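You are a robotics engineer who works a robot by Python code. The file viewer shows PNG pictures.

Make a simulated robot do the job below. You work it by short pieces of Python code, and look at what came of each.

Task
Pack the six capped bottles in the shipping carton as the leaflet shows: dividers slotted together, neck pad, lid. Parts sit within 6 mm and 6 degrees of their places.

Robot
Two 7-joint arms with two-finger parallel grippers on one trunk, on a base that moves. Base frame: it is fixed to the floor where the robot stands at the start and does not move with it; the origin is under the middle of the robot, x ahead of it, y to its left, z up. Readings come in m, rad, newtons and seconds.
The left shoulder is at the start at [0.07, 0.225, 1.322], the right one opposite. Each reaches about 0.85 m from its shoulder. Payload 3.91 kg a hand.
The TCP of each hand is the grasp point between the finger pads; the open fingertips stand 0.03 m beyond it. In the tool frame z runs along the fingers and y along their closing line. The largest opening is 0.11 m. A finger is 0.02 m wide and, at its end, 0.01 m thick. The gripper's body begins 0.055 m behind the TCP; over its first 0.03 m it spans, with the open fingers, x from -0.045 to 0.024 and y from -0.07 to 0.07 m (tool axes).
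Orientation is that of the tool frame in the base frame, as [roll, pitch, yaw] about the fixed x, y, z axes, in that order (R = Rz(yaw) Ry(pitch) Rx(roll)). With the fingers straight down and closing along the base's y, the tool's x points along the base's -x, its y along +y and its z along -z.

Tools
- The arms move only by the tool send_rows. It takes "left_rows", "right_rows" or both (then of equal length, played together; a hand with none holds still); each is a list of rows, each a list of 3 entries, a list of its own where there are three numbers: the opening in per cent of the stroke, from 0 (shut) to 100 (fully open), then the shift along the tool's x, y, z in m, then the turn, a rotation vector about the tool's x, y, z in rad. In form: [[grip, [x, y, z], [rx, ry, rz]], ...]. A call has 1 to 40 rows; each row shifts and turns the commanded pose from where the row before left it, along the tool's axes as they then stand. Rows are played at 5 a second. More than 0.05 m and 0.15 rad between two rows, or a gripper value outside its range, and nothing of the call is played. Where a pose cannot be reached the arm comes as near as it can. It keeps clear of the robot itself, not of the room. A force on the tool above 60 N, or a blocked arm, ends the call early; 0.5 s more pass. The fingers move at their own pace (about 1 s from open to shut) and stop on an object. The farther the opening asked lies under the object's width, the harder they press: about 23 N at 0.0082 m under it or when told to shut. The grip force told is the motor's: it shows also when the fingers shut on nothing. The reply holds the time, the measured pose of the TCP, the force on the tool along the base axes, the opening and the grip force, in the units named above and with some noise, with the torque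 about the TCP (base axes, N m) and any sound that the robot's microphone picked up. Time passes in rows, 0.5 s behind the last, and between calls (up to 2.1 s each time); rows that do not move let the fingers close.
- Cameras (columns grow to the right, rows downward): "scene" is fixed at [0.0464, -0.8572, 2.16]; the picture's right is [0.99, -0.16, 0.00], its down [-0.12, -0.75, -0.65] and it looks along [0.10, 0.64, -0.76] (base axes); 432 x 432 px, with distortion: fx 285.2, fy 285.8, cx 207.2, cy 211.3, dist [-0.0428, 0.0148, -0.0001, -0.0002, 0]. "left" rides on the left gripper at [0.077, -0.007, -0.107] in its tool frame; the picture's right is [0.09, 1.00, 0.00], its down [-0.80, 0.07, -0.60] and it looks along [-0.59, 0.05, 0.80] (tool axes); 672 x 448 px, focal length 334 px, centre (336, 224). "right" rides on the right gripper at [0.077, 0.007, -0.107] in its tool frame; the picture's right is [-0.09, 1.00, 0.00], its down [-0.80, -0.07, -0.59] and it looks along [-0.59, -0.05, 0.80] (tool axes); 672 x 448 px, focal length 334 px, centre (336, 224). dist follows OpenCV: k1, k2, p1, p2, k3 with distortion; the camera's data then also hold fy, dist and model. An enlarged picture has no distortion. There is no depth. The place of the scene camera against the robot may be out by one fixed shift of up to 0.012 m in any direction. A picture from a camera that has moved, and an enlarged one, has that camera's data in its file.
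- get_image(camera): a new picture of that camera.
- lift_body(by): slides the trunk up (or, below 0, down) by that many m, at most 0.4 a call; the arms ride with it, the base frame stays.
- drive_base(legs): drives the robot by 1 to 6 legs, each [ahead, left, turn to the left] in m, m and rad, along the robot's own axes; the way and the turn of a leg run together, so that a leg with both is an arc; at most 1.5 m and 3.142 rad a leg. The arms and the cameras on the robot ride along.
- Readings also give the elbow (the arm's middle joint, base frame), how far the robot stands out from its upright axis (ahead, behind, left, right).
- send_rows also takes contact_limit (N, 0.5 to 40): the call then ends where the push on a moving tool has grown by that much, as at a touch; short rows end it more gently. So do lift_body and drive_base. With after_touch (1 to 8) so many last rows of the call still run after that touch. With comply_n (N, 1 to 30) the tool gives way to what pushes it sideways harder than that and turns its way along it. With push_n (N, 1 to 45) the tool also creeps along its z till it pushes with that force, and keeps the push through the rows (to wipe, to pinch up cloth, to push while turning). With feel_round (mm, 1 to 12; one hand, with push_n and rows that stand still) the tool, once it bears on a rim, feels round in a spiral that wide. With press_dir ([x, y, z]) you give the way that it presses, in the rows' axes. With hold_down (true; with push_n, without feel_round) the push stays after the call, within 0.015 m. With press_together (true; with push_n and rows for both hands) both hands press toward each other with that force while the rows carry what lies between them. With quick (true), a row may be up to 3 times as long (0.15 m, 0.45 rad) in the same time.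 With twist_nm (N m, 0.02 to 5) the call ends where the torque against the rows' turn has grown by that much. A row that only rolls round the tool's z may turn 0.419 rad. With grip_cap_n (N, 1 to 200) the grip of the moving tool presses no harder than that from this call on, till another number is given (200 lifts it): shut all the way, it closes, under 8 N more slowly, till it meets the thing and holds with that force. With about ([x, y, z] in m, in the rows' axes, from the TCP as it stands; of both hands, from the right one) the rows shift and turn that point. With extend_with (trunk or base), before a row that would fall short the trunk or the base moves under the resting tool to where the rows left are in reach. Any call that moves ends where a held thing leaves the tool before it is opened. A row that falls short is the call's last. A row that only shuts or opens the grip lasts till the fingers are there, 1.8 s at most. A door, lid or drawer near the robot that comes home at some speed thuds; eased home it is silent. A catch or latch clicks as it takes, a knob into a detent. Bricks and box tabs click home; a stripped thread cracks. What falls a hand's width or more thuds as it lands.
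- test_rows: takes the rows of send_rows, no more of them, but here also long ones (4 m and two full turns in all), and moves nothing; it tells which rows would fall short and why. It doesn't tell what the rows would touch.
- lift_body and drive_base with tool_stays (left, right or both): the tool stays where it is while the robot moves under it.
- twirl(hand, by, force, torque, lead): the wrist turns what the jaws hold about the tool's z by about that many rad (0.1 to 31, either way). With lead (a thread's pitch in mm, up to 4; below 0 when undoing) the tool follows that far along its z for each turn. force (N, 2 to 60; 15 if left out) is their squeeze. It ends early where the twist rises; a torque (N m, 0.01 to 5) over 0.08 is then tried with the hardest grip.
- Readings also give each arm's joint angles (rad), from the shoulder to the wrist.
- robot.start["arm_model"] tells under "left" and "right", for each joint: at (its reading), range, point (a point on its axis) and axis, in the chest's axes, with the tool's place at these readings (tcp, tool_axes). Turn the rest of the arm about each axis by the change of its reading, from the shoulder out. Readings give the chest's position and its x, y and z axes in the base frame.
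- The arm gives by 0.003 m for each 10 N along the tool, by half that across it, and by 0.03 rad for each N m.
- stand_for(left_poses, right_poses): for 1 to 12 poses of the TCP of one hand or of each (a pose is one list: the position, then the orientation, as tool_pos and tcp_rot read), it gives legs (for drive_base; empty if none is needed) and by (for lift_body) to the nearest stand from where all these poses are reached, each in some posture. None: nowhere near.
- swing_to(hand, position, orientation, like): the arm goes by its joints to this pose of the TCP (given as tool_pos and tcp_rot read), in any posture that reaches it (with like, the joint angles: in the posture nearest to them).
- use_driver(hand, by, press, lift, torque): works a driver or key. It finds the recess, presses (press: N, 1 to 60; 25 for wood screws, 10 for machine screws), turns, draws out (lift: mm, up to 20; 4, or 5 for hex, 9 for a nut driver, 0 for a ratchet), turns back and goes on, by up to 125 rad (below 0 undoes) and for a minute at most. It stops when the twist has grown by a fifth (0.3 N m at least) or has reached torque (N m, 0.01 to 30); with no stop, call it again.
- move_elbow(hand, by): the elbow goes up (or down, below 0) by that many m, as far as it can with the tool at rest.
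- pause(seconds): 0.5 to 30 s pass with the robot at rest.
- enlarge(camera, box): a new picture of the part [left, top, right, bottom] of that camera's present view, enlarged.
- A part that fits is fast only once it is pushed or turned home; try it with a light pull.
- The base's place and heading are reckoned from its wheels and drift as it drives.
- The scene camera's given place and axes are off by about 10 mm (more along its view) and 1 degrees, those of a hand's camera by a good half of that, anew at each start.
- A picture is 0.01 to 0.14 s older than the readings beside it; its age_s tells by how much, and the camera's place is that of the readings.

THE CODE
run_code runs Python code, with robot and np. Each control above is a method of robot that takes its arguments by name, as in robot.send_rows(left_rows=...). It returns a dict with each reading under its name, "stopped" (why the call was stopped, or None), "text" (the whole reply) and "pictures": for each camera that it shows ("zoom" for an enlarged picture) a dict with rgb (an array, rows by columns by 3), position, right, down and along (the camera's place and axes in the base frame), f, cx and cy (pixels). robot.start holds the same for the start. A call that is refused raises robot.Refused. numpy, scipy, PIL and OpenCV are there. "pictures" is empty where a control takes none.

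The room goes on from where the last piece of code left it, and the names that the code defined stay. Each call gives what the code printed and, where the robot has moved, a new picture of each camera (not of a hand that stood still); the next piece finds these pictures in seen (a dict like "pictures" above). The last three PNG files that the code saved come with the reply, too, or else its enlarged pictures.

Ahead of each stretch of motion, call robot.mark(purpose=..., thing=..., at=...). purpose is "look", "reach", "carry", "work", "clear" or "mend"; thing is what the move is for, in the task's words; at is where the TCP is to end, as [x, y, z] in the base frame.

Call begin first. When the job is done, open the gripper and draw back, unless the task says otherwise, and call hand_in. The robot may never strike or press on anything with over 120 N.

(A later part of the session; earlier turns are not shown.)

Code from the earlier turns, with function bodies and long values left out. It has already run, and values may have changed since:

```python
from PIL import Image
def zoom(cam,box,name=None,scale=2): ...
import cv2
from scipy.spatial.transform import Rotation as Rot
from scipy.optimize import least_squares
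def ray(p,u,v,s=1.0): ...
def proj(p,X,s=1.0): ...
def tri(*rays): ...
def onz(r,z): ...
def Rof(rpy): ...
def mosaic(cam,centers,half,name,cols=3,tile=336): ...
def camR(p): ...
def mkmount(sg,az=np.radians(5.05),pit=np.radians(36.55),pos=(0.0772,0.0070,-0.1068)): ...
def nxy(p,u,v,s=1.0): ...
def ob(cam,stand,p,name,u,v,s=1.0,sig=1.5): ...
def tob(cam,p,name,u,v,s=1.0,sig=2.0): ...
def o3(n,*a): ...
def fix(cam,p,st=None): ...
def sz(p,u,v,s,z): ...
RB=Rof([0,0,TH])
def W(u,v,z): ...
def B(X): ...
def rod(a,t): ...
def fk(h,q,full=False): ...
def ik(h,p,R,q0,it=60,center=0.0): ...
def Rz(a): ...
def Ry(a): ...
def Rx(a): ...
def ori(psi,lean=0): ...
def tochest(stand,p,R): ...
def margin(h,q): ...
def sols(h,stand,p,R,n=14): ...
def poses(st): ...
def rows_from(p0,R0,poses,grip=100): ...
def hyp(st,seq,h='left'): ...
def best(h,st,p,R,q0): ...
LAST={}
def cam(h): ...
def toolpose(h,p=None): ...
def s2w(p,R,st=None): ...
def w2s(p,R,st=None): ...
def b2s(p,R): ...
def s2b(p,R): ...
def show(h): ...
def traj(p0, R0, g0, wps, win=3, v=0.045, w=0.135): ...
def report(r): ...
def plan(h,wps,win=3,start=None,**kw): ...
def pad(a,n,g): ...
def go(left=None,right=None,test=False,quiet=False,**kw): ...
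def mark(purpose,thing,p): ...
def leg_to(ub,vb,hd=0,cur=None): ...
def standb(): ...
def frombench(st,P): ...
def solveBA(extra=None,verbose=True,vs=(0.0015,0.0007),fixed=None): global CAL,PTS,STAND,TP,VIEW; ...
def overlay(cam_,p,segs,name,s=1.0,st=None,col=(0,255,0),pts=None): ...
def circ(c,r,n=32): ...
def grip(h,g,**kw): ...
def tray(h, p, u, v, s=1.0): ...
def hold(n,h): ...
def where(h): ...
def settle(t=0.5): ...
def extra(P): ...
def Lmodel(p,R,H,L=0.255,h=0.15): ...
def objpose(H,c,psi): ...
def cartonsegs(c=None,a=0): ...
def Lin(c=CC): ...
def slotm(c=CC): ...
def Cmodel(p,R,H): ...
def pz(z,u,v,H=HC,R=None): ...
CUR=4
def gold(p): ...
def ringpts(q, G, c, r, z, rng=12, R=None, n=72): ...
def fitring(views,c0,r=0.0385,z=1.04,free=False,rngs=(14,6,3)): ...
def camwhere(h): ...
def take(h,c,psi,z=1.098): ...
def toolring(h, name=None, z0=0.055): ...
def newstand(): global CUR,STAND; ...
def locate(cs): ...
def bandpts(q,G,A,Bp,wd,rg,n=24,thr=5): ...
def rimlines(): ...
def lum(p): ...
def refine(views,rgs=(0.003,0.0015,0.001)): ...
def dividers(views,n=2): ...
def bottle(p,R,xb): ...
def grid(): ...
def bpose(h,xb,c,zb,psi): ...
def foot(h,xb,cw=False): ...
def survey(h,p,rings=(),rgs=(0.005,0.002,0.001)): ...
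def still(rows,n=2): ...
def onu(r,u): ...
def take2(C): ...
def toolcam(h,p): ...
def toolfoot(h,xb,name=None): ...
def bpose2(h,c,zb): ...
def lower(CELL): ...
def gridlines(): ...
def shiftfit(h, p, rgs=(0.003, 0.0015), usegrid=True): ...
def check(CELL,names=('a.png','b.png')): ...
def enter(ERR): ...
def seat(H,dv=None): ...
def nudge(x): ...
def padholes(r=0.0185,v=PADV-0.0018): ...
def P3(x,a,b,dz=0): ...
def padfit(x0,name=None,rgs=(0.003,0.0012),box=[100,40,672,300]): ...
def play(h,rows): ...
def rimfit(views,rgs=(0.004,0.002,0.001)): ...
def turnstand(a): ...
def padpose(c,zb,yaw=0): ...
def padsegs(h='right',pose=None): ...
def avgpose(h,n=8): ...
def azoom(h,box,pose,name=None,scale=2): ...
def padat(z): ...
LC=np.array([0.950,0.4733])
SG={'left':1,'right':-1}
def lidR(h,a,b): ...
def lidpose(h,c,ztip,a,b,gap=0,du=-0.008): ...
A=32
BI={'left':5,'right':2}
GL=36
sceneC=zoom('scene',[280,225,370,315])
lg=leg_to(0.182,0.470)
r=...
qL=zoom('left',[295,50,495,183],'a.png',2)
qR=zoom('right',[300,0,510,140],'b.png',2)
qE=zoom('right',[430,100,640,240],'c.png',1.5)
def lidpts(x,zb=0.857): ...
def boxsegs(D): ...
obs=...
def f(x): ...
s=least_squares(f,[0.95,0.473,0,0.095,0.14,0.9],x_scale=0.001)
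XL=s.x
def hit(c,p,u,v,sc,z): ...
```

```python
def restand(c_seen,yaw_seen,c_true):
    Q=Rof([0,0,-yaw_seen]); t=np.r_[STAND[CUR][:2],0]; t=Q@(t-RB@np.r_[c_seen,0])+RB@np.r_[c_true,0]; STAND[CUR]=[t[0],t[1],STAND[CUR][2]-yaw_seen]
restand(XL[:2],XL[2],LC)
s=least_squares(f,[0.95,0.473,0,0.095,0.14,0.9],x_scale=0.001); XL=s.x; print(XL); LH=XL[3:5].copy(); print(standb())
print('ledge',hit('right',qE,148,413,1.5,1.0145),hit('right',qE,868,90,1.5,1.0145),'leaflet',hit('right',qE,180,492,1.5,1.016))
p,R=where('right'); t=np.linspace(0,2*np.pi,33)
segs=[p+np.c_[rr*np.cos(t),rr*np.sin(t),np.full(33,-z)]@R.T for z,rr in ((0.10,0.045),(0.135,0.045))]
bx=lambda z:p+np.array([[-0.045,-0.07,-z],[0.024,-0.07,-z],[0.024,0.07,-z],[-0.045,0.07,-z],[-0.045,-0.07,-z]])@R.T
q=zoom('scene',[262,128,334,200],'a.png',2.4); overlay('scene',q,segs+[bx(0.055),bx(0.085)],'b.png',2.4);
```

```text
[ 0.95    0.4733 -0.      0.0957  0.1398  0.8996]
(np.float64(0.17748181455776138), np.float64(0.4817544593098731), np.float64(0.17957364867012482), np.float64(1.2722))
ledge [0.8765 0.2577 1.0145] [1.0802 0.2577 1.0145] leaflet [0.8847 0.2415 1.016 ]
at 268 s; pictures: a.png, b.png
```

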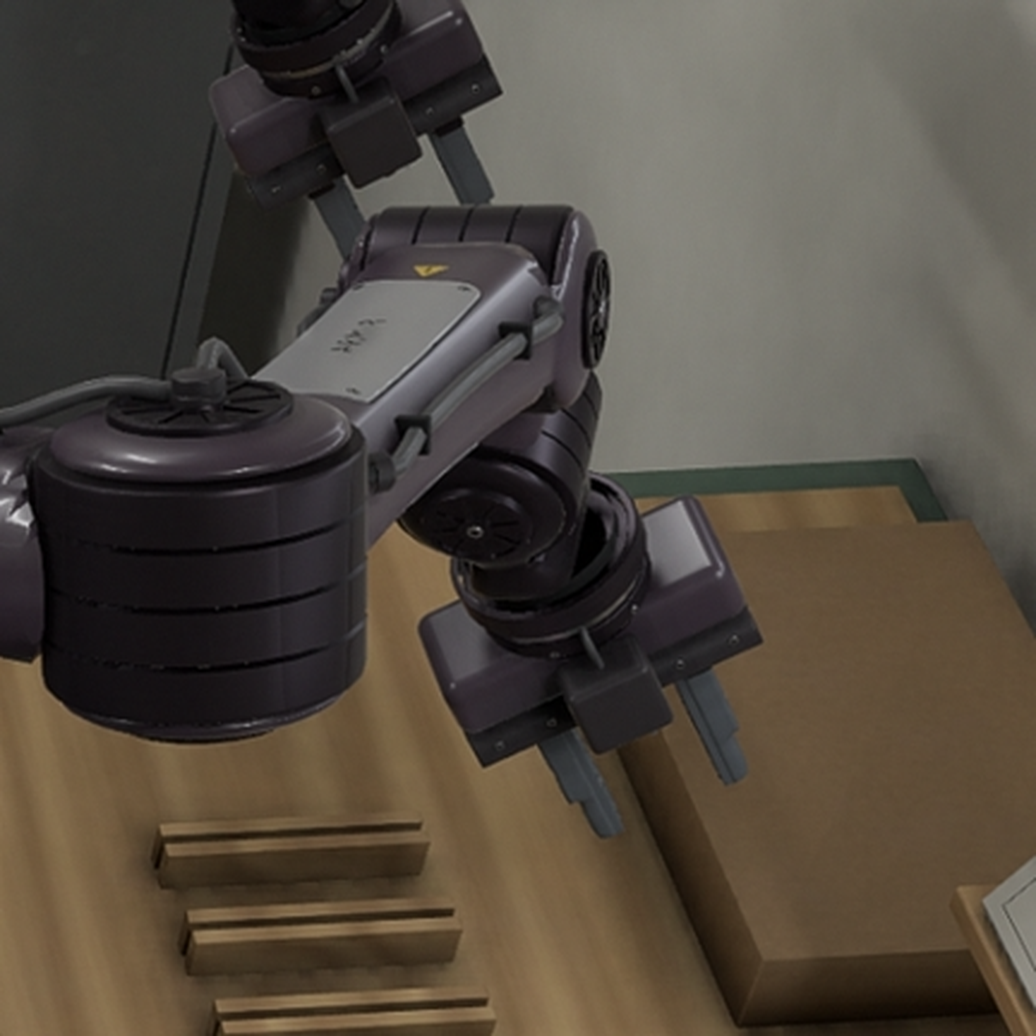

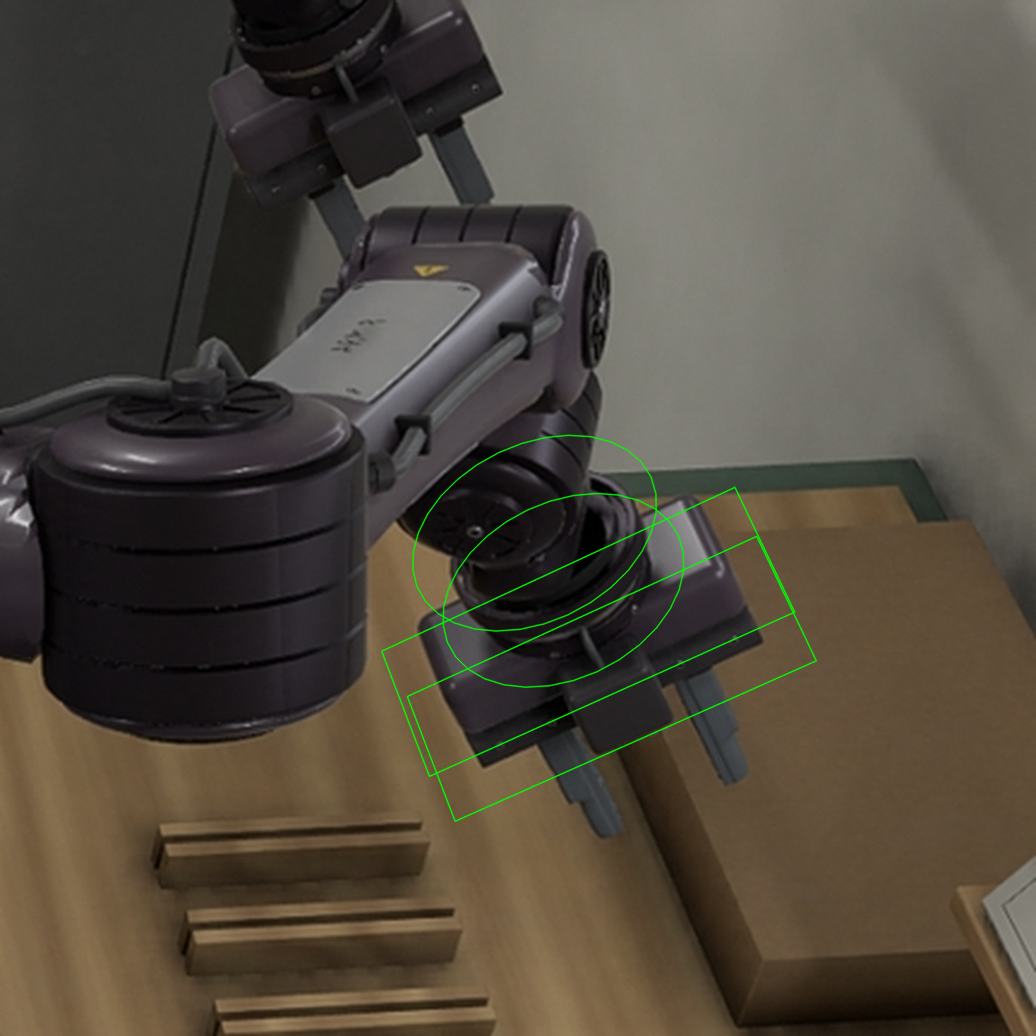

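```python
T={h:lidpose(h,LC,0.878,A,BI[h],gap=0.005,du=-0.006) for h in SG}; print({h:T[h][0] for h in T})
rows={}
for h in SG:
    p,R=T[h]
    rows[h]=still(plan(h,[dict(p=p+[-0.05,SG[h]*0.002,0.05],R=R,t=7),dict(p=p,R=R,t=6)]),2)
go(**rows,test=True)
mark('reach','lid',T['left'][0])
r=go(**rows,quiet=True); print(r['stopped'],r['left_force'],r['right_force'],r['left_torque'],r['right_torque']); show('left'); show('right')
q=zoom('scene',[280,140,352,212],'a.png',2.2)
```

```text
{'left': array([0.9286, 0.6307, 0.9026]), 'right': array([0.9283, 0.3174, 0.9031])}
18 rows; every row is in reach
None [-0.2, 0.6, 0.3] [0.0, 0.2, 0.0] [0.01, 0.0, 0.01] [0.01, 0.01, -0.04]
left bench [0.9308 0.6306 0.9002] psi -92.78 z-axis [ 0.5261 -0.086  -0.8461]
right bench [0.929  0.3184 0.9034] psi -89.01 z-axis [ 0.5284  0.0352 -0.8483]
at 272 s; pictures: scene, right, left, a.png
```

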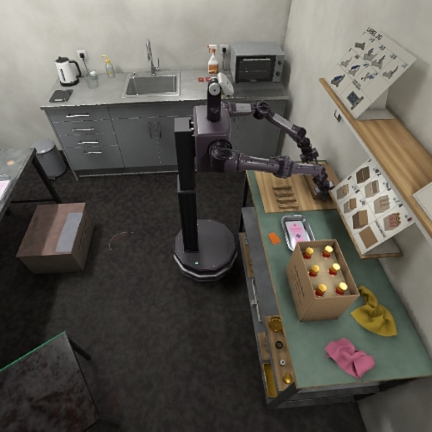

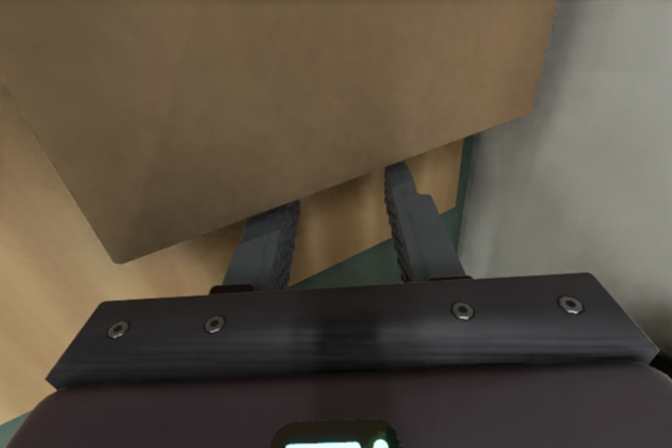

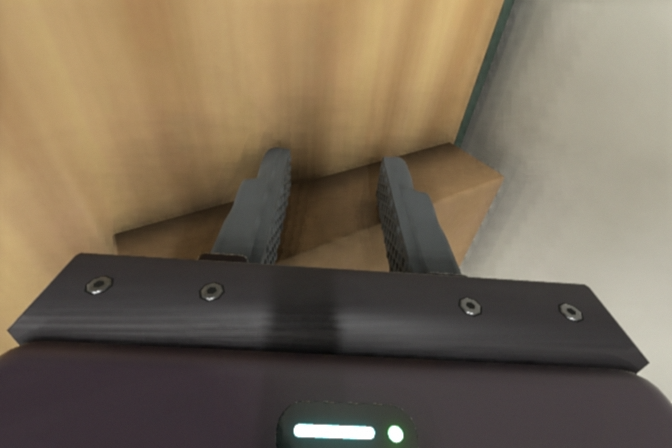

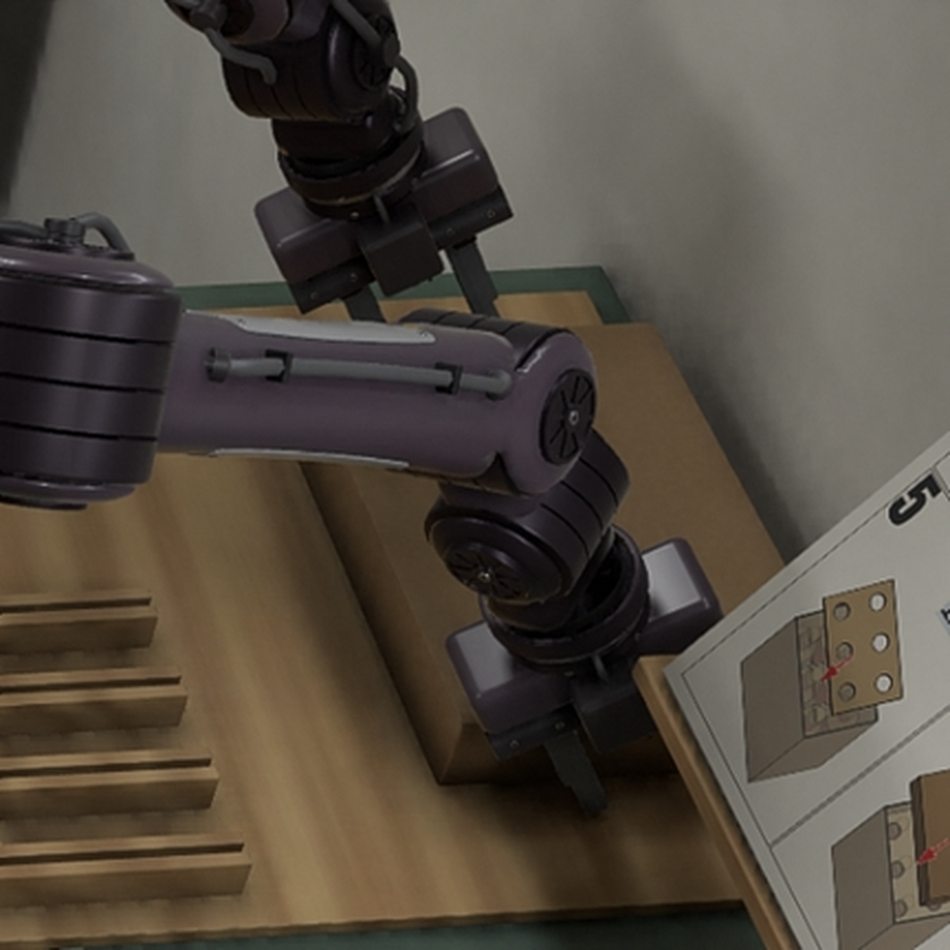

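```python
qL=zoom('left',[100,60,520,340]); qR=zoom('right',[0,0,570,380])
overlay('left',qL,boxsegs(lidpts(XL)),'a.png',2); overlay('right',qR,boxsegs(lidpts(XL)),'b.png',2)
for h in SG:
    p,R=where(h); print(h,'y axis',R[:,1],'tips',[np.round(p+R@[-SG[h]*0.01,y,0.03],4) for y in (-0.03,-0.02,0.02,0.03)],LAST[h+'_opening'])
```

```text
left y axis [ 0.849  -0.0035  0.5283] tips [array([0.9206, 0.6181, 0.8597]), array([0.9291, 0.6181, 0.865 ]), array([0.9631, 0.618 , 0.8861]), array([0.9716, 0.6179, 0.8914])] 0.0398
right y axis [ 0.8488 -0.0016  0.5286] tips [array([0.9192, 0.3295, 0.8624]), array([0.9277, 0.3295, 0.8677]), array([0.9616, 0.3295, 0.8889]), array([0.9701, 0.3294, 0.8941])] 0.0395
at 272 s; pictures: a.png, b.png
```

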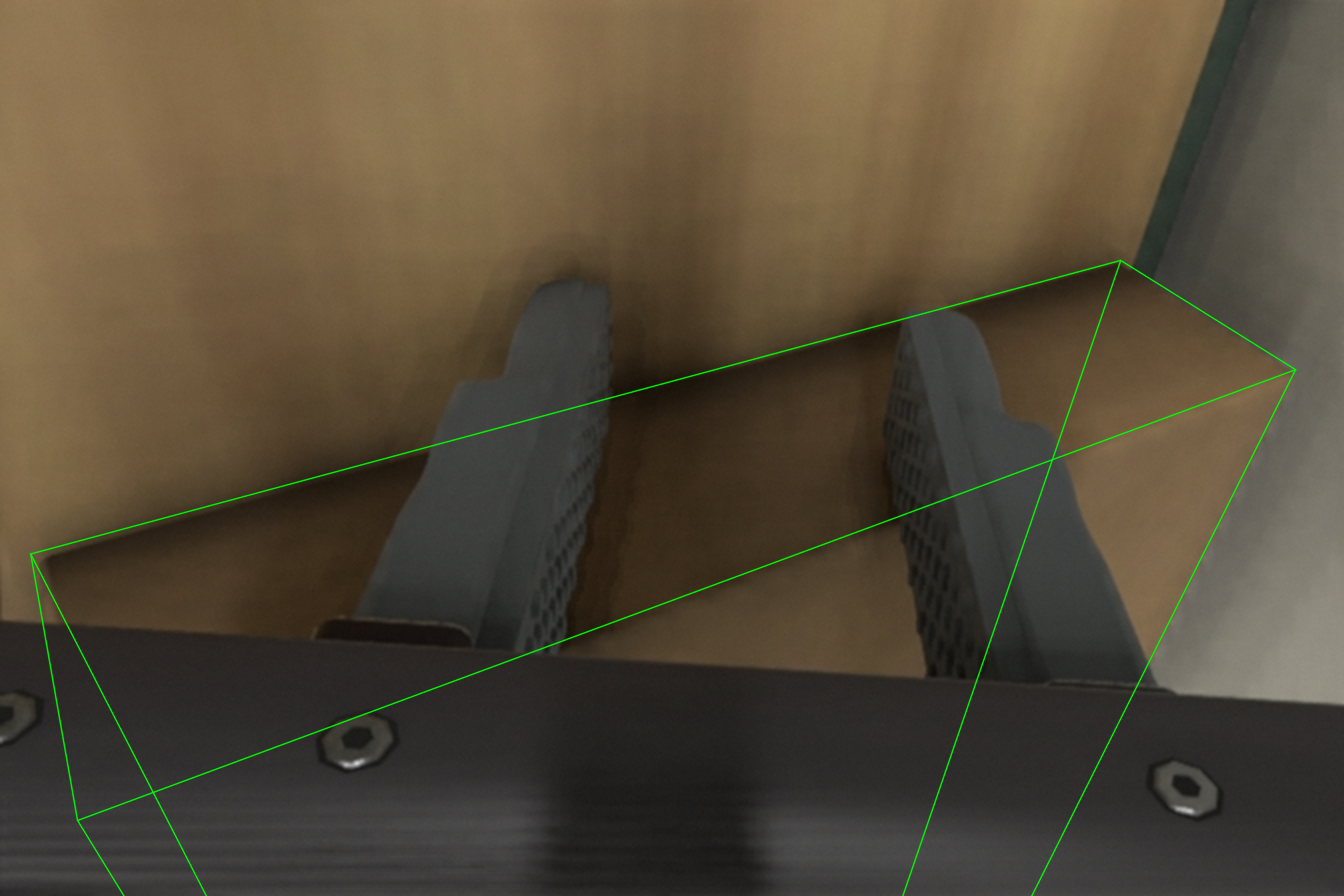

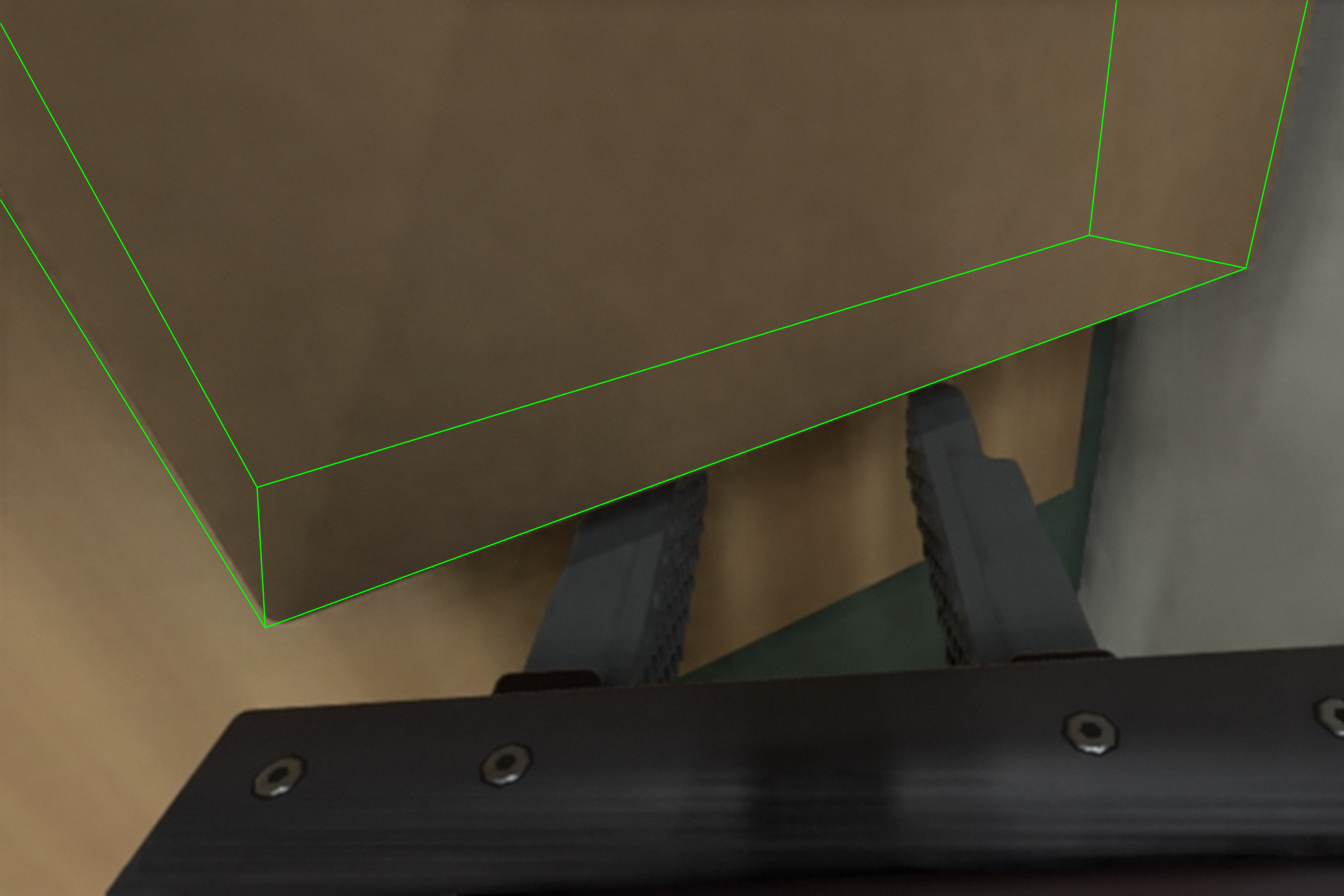

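```python
def aboutmid():
    pr,Rr_=where('right'); pl,_=where('left'); return (Rr_.T@((pl-pr)/2)).tolist()
def toB(F):  # base-axes vector into bench axes
    return np.round(s2b(np.zeros(3),np.eye(3))[1]@np.array(F),2)
def frc(r):
    for h in SG: print(h,'F',toB(r[h+'_force']),'T',toB(r[h+'_torque']),'p',np.round(where(h)[0],4),'y',np.round(where(h)[1][:,1],4),r[h+'_opening'])
Z=[[float(GL),[0,0,0],[0,0,0]] for _ in range(8)]
mark('reach','lid',where('left')[0]+[0,-0.005,0])
try:
    r=go(Z,Z,quiet=True,push_n=10,press_together=True,about=aboutmid()); print(r['stopped']); frc(r); print(r['text'][:300],'...',r['text'][-500:])
except robot.Refused as e: print('refused',e)
```

```text
None
left F [0.16 9.99 1.1 ] T [0.29 0.06 0.05] p [0.9316 0.6241 0.9007] y [ 0.8484 -0.0032  0.5294] 0.0398
right F [  0.28 -11.02   0.9 ] T [-0.15  0.04 -0.02] p [0.9285 0.3234 0.903 ] y [ 0.8488 -0.0027  0.5287] 0.0395
time_s: 274.1
left_tool_pos: [1.0401, 0.4079, 0.9005]
left_tcp_rot: [2.583, 0.054, 1.307]
left_force: [2.4, 9.7, 1.1]
left_mean force: [1.64, 6.63, 0.2]
left_torque: [0.3, -0.01, 0.05]
left_opening: 0.0398
left_gripper_force: 0.1
left_joint angles: [1.508, 0.188, -2.155, 0.754, -0.616, 0.049, 0.756] ... -2.183, 0.794, -0.639, 0.016, -2.351]
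right_elbow: [0.5696, 0.0918, 1.249]
left joints allow a turn about the tool's z of: [4.014, -5.061]
right joints allow a turn about the tool's z of: [6.283, -0.873]
trunk travel left (down, up): [-0.767, 0.173]
robot x, y, heading: [0.2736, 0.4381, -0.223]
stands out: [0.796, 0.265, 0.344, 0.351]
chest position: [0.2813, 0.4344, 1.2723]
chest axes: [[0.975, -0.2221, -0.0056], [0.2222, 0.975, 0.0], [0.0055, -0.0013, 1.0]]
stops so far: 1, the hardest at 67 N
at 274 s; pictures: scene, right, left
```

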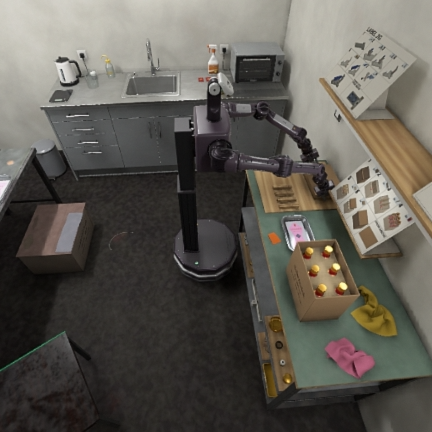

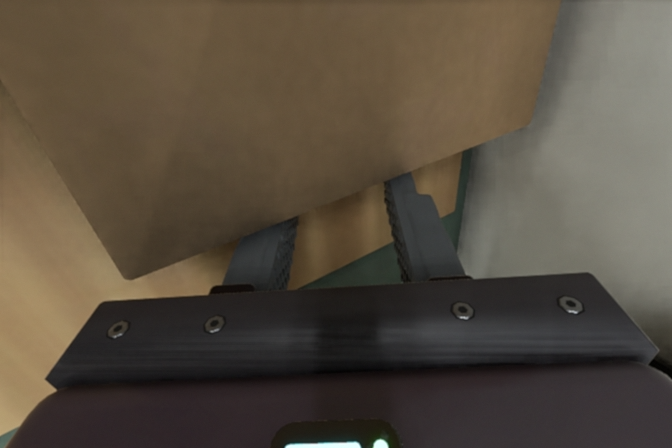

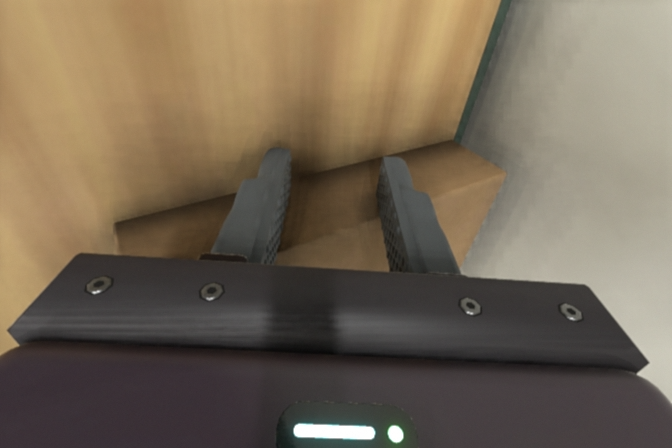

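```python
def carry(wps,win=3,nstill=0,test=False,rot=None,cen=None,push=10,**kw):
    # wps: (offset in bench axes, speed per row); both hands get the same shifts
    rows={}
    for h in SG:
        p,R=where(h); rows[h]=still(plan(h,[dict(p=p+np.array(d),v=v) for d,v in wps],win=win,start=(p,R)),nstill) if nstill else plan(h,[dict(p=p+np.array(d),v=v) for d,v in wps],win=win,start=(p,R))
    if test: return go(**rows,test=True)
    r=go(**rows,quiet=True,push_n=push,press_together=True,about=aboutmid(),**kw); print(r['stopped'],len(rows['left']),'rows'); frc(r); return r
mark('carry','lid',where('left')[0]+[-0.015,0.003,0.04])
r=carry([([-0.002,0.001,0.012],0.006),([-0.015,0.003,0.04],0.012)],nstill=1)
qL=zoom('left',[100,60,520,340],'a.png',2); qR=zoom('right',[0,0,570,380],'b.png',2); zoom('scene',[280,135,352,207],'c.png',2.2);
```

```text
None 9 rows
left F [-0.08 10.14 -0.4 ] T [ 0.27 -0.    0.14] p [0.9156 0.6276 0.9413] y [ 0.8502 -0.0018  0.5264] 0.0397
right F [ 0.18 -9.71  0.1 ] T [-0.25 -0.01 -0.11] p [0.9133 0.3262 0.942 ] y [ 0.8494 -0.003   0.5278] 0.0396
at 276 s; pictures: scene, right, left, a.png, b.png, c.png
```

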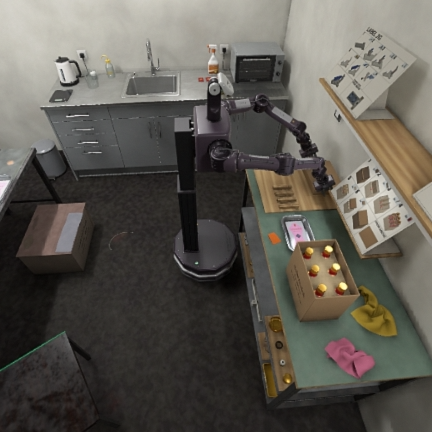

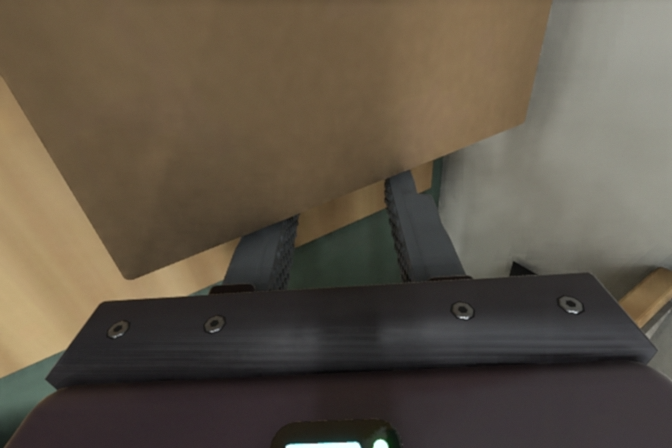

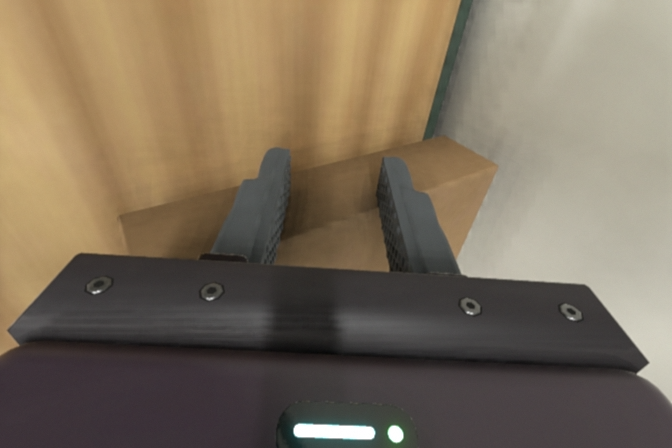

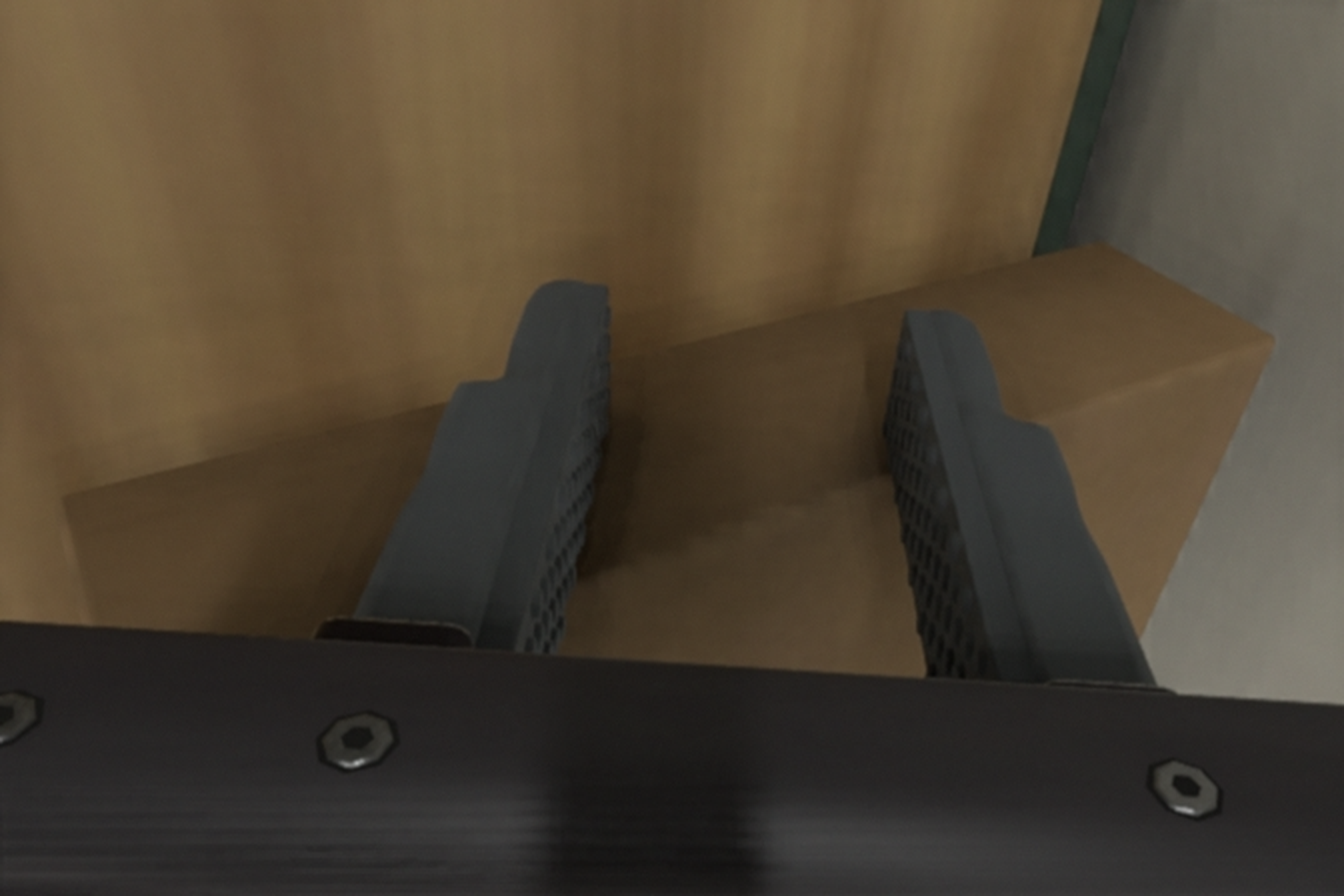

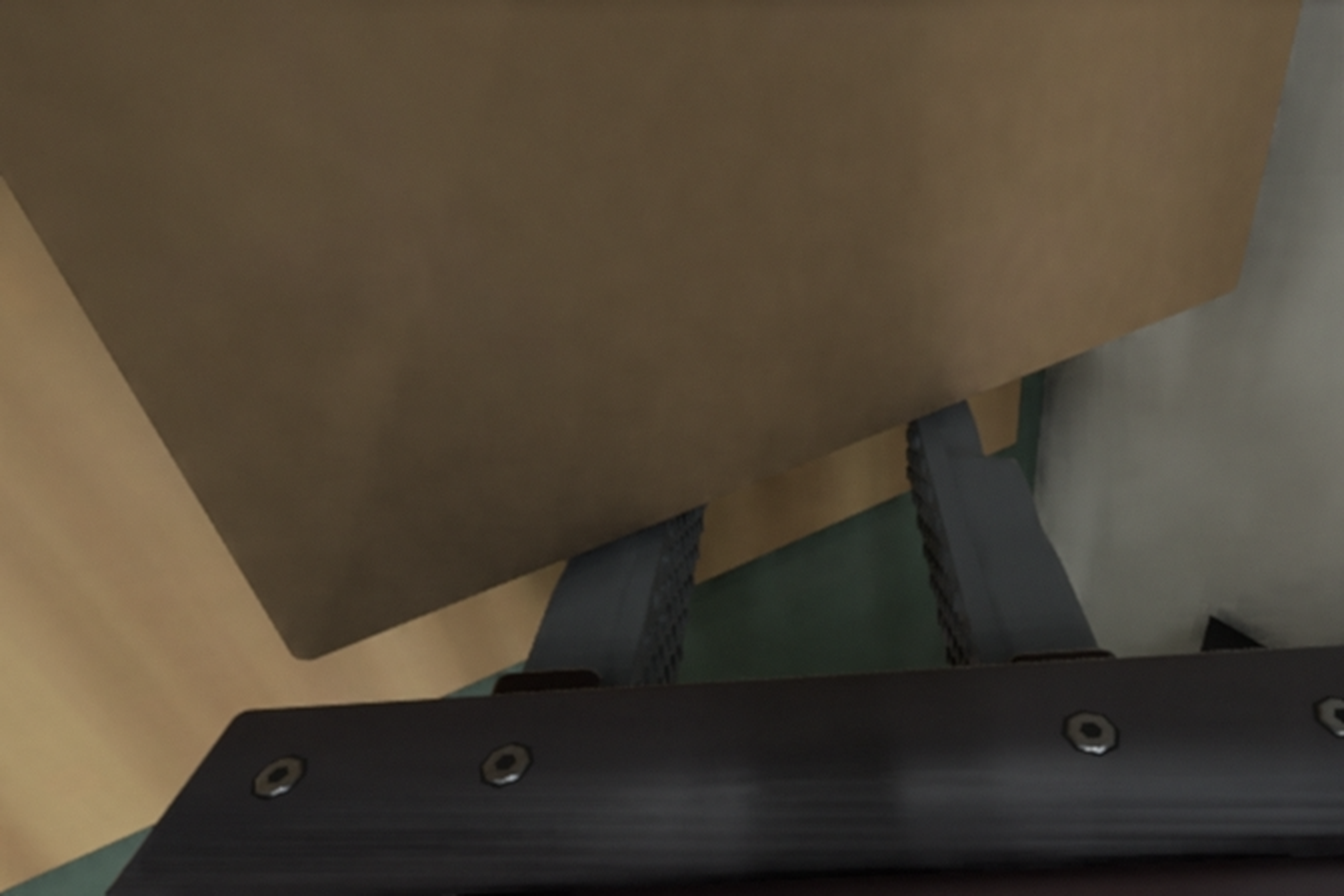

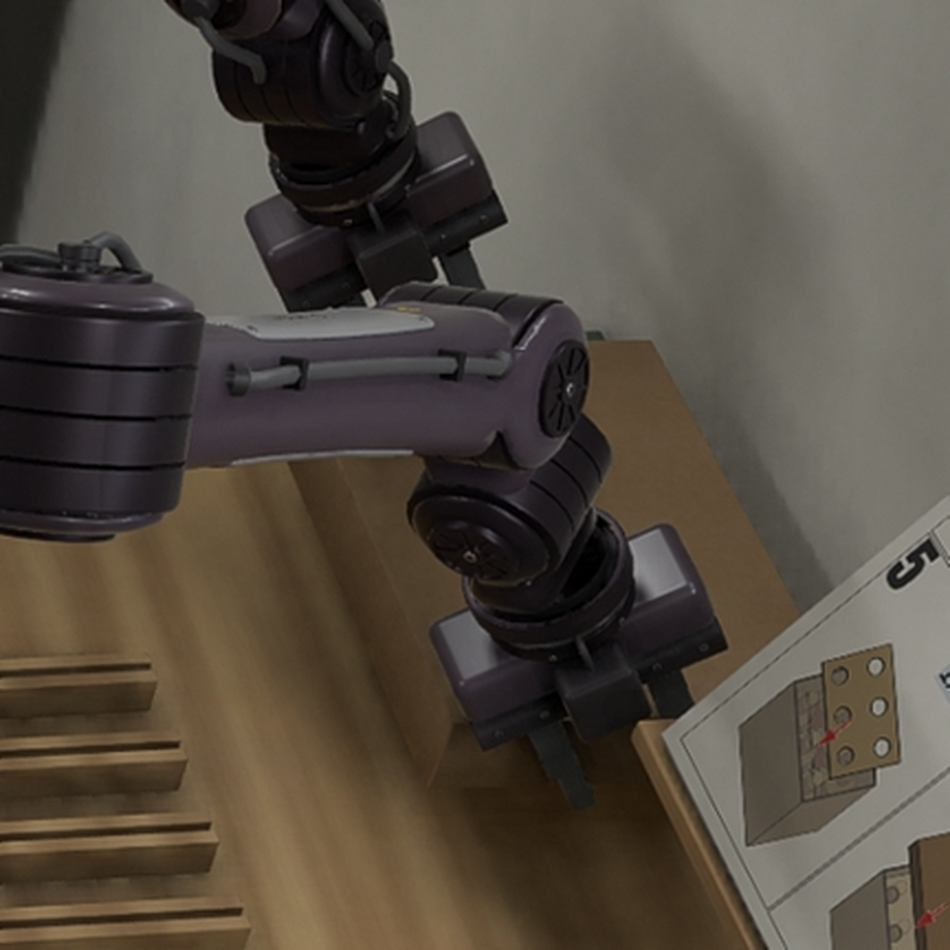

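```python
LZ=0.0426
def lid6(x):
    Q=Rot.from_rotvec(x[3:6]).as_matrix(); D={}
    for n,(a,b) in dict(nl=(-1,1),fl=(1,1),fr=(1,-1),nr=(-1,-1)).items():
        for k,z in (('B',0),('T',LZ)): D[k+n]=x[:3]+Q@[a*LH[0],b*LH[1],z]
    return D
def fitlid(pts,lines,x0,prior=0.0):
    def f(x):
        D=lid6(x); e=[]
        for c,p,sc,n,u,v in pts:
            o,d=ray(fix(c,p),u/sc,v/sc); o,d=B(o),B(d); d=d/np.linalg.norm(d); w=D[n]-o; e+=list((w-d*(w@d))*1000)
        for c,p,sc,n1,n2,u,v in lines:
            o,d=ray(fix(c,p),u/sc,v/sc); o,d=B(o),B(d); nn=np.cross(d,D[n2]-D[n1]); e.append((D[n1]-o)@nn/np.linalg.norm(nn)*1000)
        return np.r_[e,prior*(x-x0)*[1000,1000,1000,100,100,100]]
    s=least_squares(f,x0,x_scale=0.001); print('lid',np.round(s.x,4),'rms',np.round(np.sqrt(np.mean(s.fun**2)),2),'max',np.round(np.abs(s.fun).max(),2)); return s.x
X6=fitlid([('left',qL,2,'Bnl',63,497),('left',qL,2,'Bfl',1103,241),('left',qL,2,'Tfl',1275,338),('right',qR,2,'Tnr',302,664),('right',qR,2,'Tfr',1238,290)],
 [('left',qL,2,'Tfl','Tfr',1143,637),('right',qR,2,'Tnr','Tnl',0,180),('right',qR,2,'Tfr','Tfl',1300,0)],np.array([0.935,0.476,0.897,0,0,0.]))
for h in SG:
    p,R=camwhere(h); Q=Rot.from_rotvec(X6[3:]).as_matrix(); print(h,'tips in lid frame',[np.round(Q.T@(p+R@[-SG[h]*0.01,y,0.03]-X6[:3]),4) for y in (-0.03,-0.02,0.02,0.03)])
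overlay('left',qL,boxsegs(lid6(X6)),'a.png',2); overlay('right',qR,boxsegs(lid6(X6)),'b.png',2);
```

```text
lid [ 0.9368  0.4741  0.8924 -0.0167  0.0111 -0.0074] rms 0.41 max 1.09
left tips in lid frame [array([-0.0337,  0.1416,  0.0095]), array([-0.0253,  0.1415,  0.0149]), array([0.0085, 0.1413, 0.0363]), array([0.0169, 0.1413, 0.0417])]
right tips in lid frame [array([-0.0322, -0.137 ,  0.0057]), array([-0.0238, -0.137 ,  0.0111]), array([ 0.01  , -0.1373,  0.0326]), array([ 0.0184, -0.1373,  0.038 ])]
at 276 s; pictures: a.png, b.png
```

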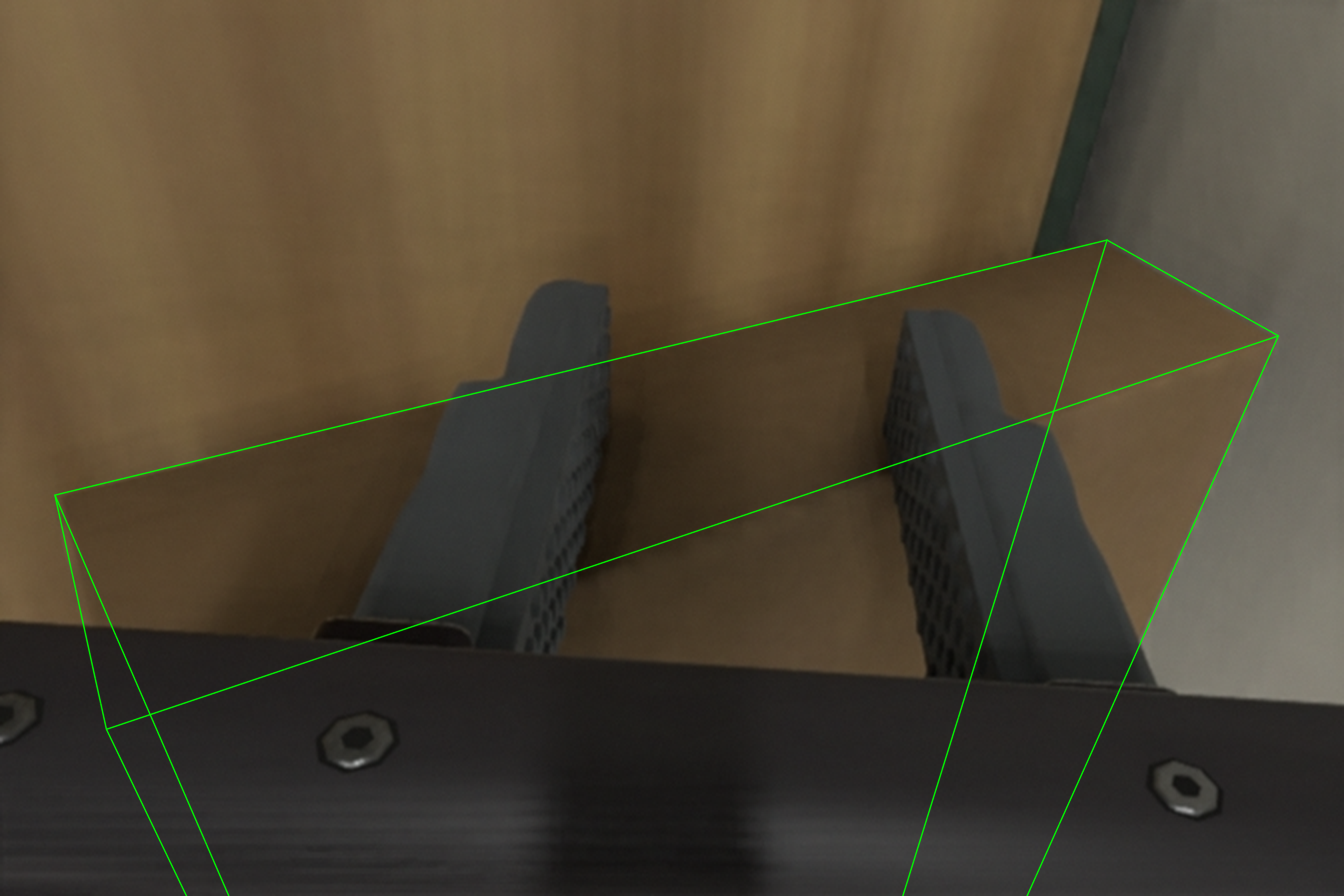

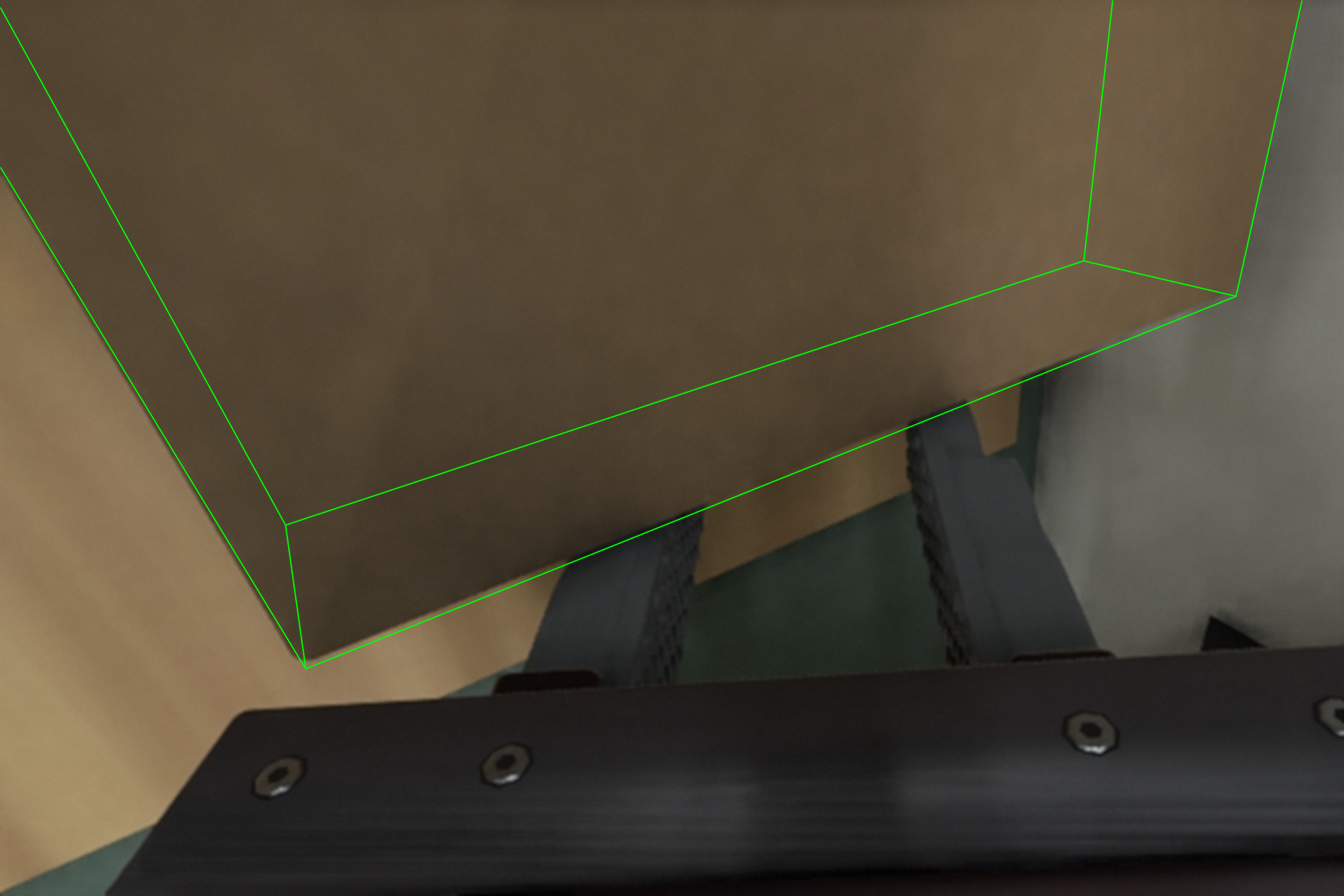

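```python
def snap(): return {'left':zoom('left',[410,115,530,195]),'right':zoom('right',[470,80,590,160]),'left2':zoom('left',[90,180,210,260]),'right2':zoom('right',[80,215,200,295])}
s0=snap()
r=settle(2.0); frc(r); print(r['left_mean force'] if 'left_mean force' in r else '')
s1=snap()
def sheet(S,name):
    Image.fromarray(np.vstack([np.hstack([cv2.resize(s[k]['rgb'],(336,224),interpolation=cv2.INTER_AREA) for k in ('left2','left','right2','right')]) for s in S])).save(name)
sheet([s0,s1],'a.png')
```

```text
left F [ 0.22 10.21 -0.4 ] T [0.25 0.03 0.14] p [0.9155 0.6276 0.9414] y [ 0.8503 -0.0019  0.5263] 0.0397
right F [  0.92 -10.25  -0.7 ] T [-0.28  0.03 -0.07] p [0.9133 0.3262 0.9421] y [ 0.8494 -0.0032  0.5278] 0.0396
[2.52, 9.8, -0.45]
at 278 s; pictures: scene, a.png
```

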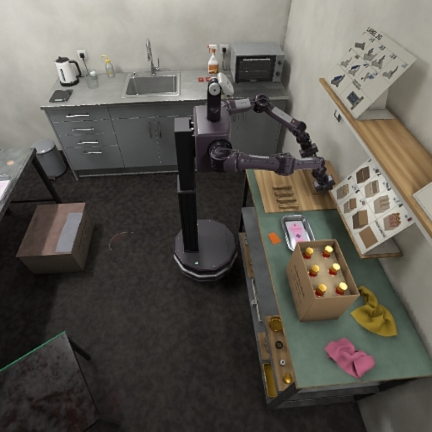

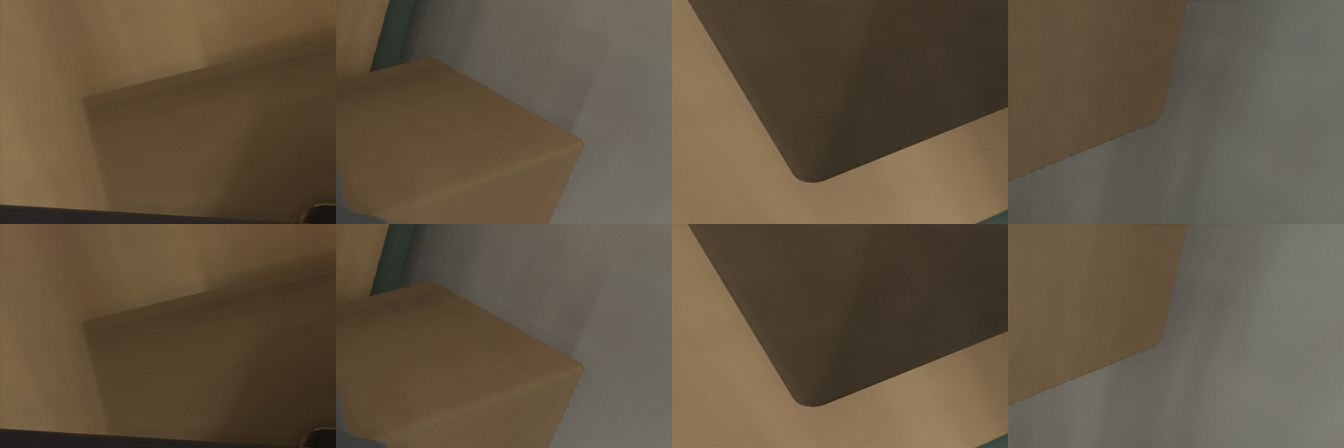

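```python
Z=[[float(GL),[0,0,0],[0,0,0]] for _ in range(5)]
r=go(Z,Z,quiet=True,push_n=20,press_together=True,about=aboutmid()); print(r['stopped']); frc(r); print(r['left_mean force'],r['right_mean force'])
s2=snap(); sheet([s1,s2],'a.png'); print(r['left_joint angles'],r['right_joint angles'])
```

```text
None
left F [-0.8  20.44 -1.4 ] T [0.42 0.02 0.08] p [0.917  0.6276 0.9411] y [ 0.8504 -0.0019  0.5262] 0.0397
right F [ -1.08 -19.85   0.1 ] T [-0.37 -0.03 -0.04] p [0.9135 0.327  0.9423] y [ 0.8492 -0.0036  0.5281] 0.0395
[3.84, 16.52, -0.34] [-3.92, -15.92, -0.04]
[1.614, 0.286, -2.115, 0.96, -0.698, -0.023, 0.785] [1.641, 0.279, -2.159, 0.984, -0.721, -0.047, -2.304]
at 279 s; pictures: scene, a.png
```

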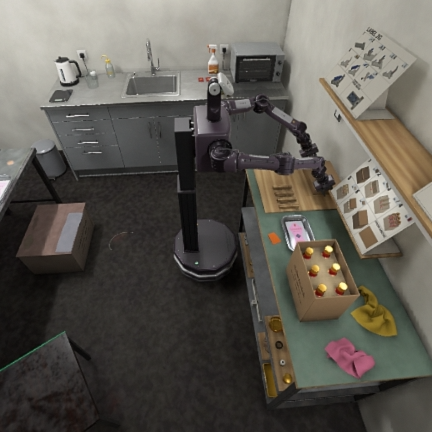

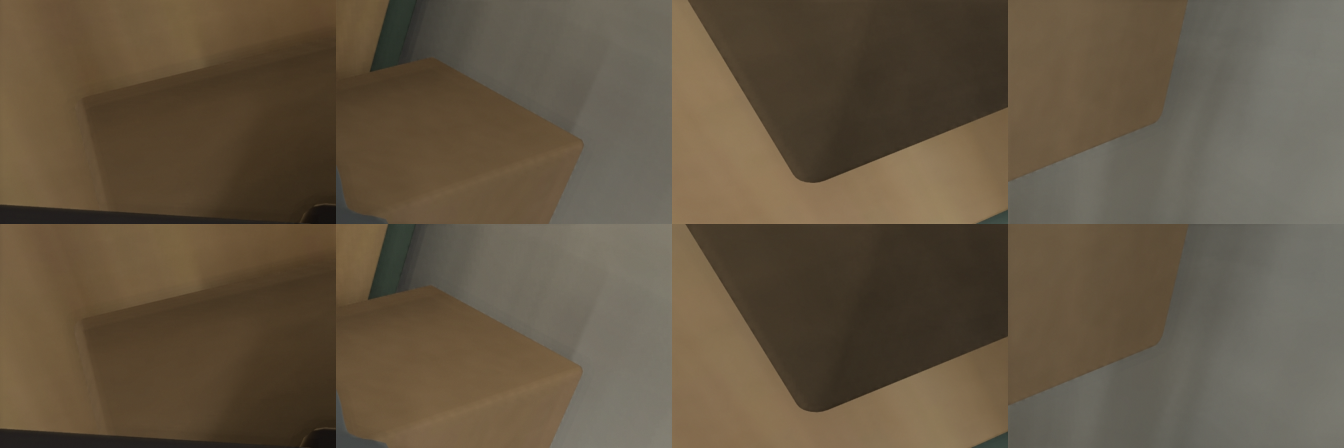

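```python
mark('carry','lid',where('left')[0]+[-0.09,0.003,0.085])
r=carry([([-0.008,0.0005,0.006],0.004),([-0.09,0.003,0.085],0.011)],win=4,nstill=1,push=20)
s3=snap(); sheet([s2,s3],'a.png'); print(r['left_joint angles'],r['right_joint angles'],r['trunk travel left (down, up)'])
```

```text
None 18 rows
left F [-0.35 21.16 -0.3 ] T [0.42 0.   0.16] p [0.8262 0.6309 1.024 ] y [ 0.8506 -0.0015  0.5257] 0.0396
right F [ -0.62 -21.38   0.2 ] T [-0.41  0.04 -0.13] p [0.8232 0.33   1.0257] y [ 0.8495 -0.0034  0.5275] 0.0395
[1.838, 0.574, -2.021, 1.546, -0.908, -0.197, 0.942] [1.888, 0.532, -2.086, 1.557, -0.925, -0.197, -2.124] [-0.767, 0.173]
at 283 s; pictures: scene, right, left, a.png
```

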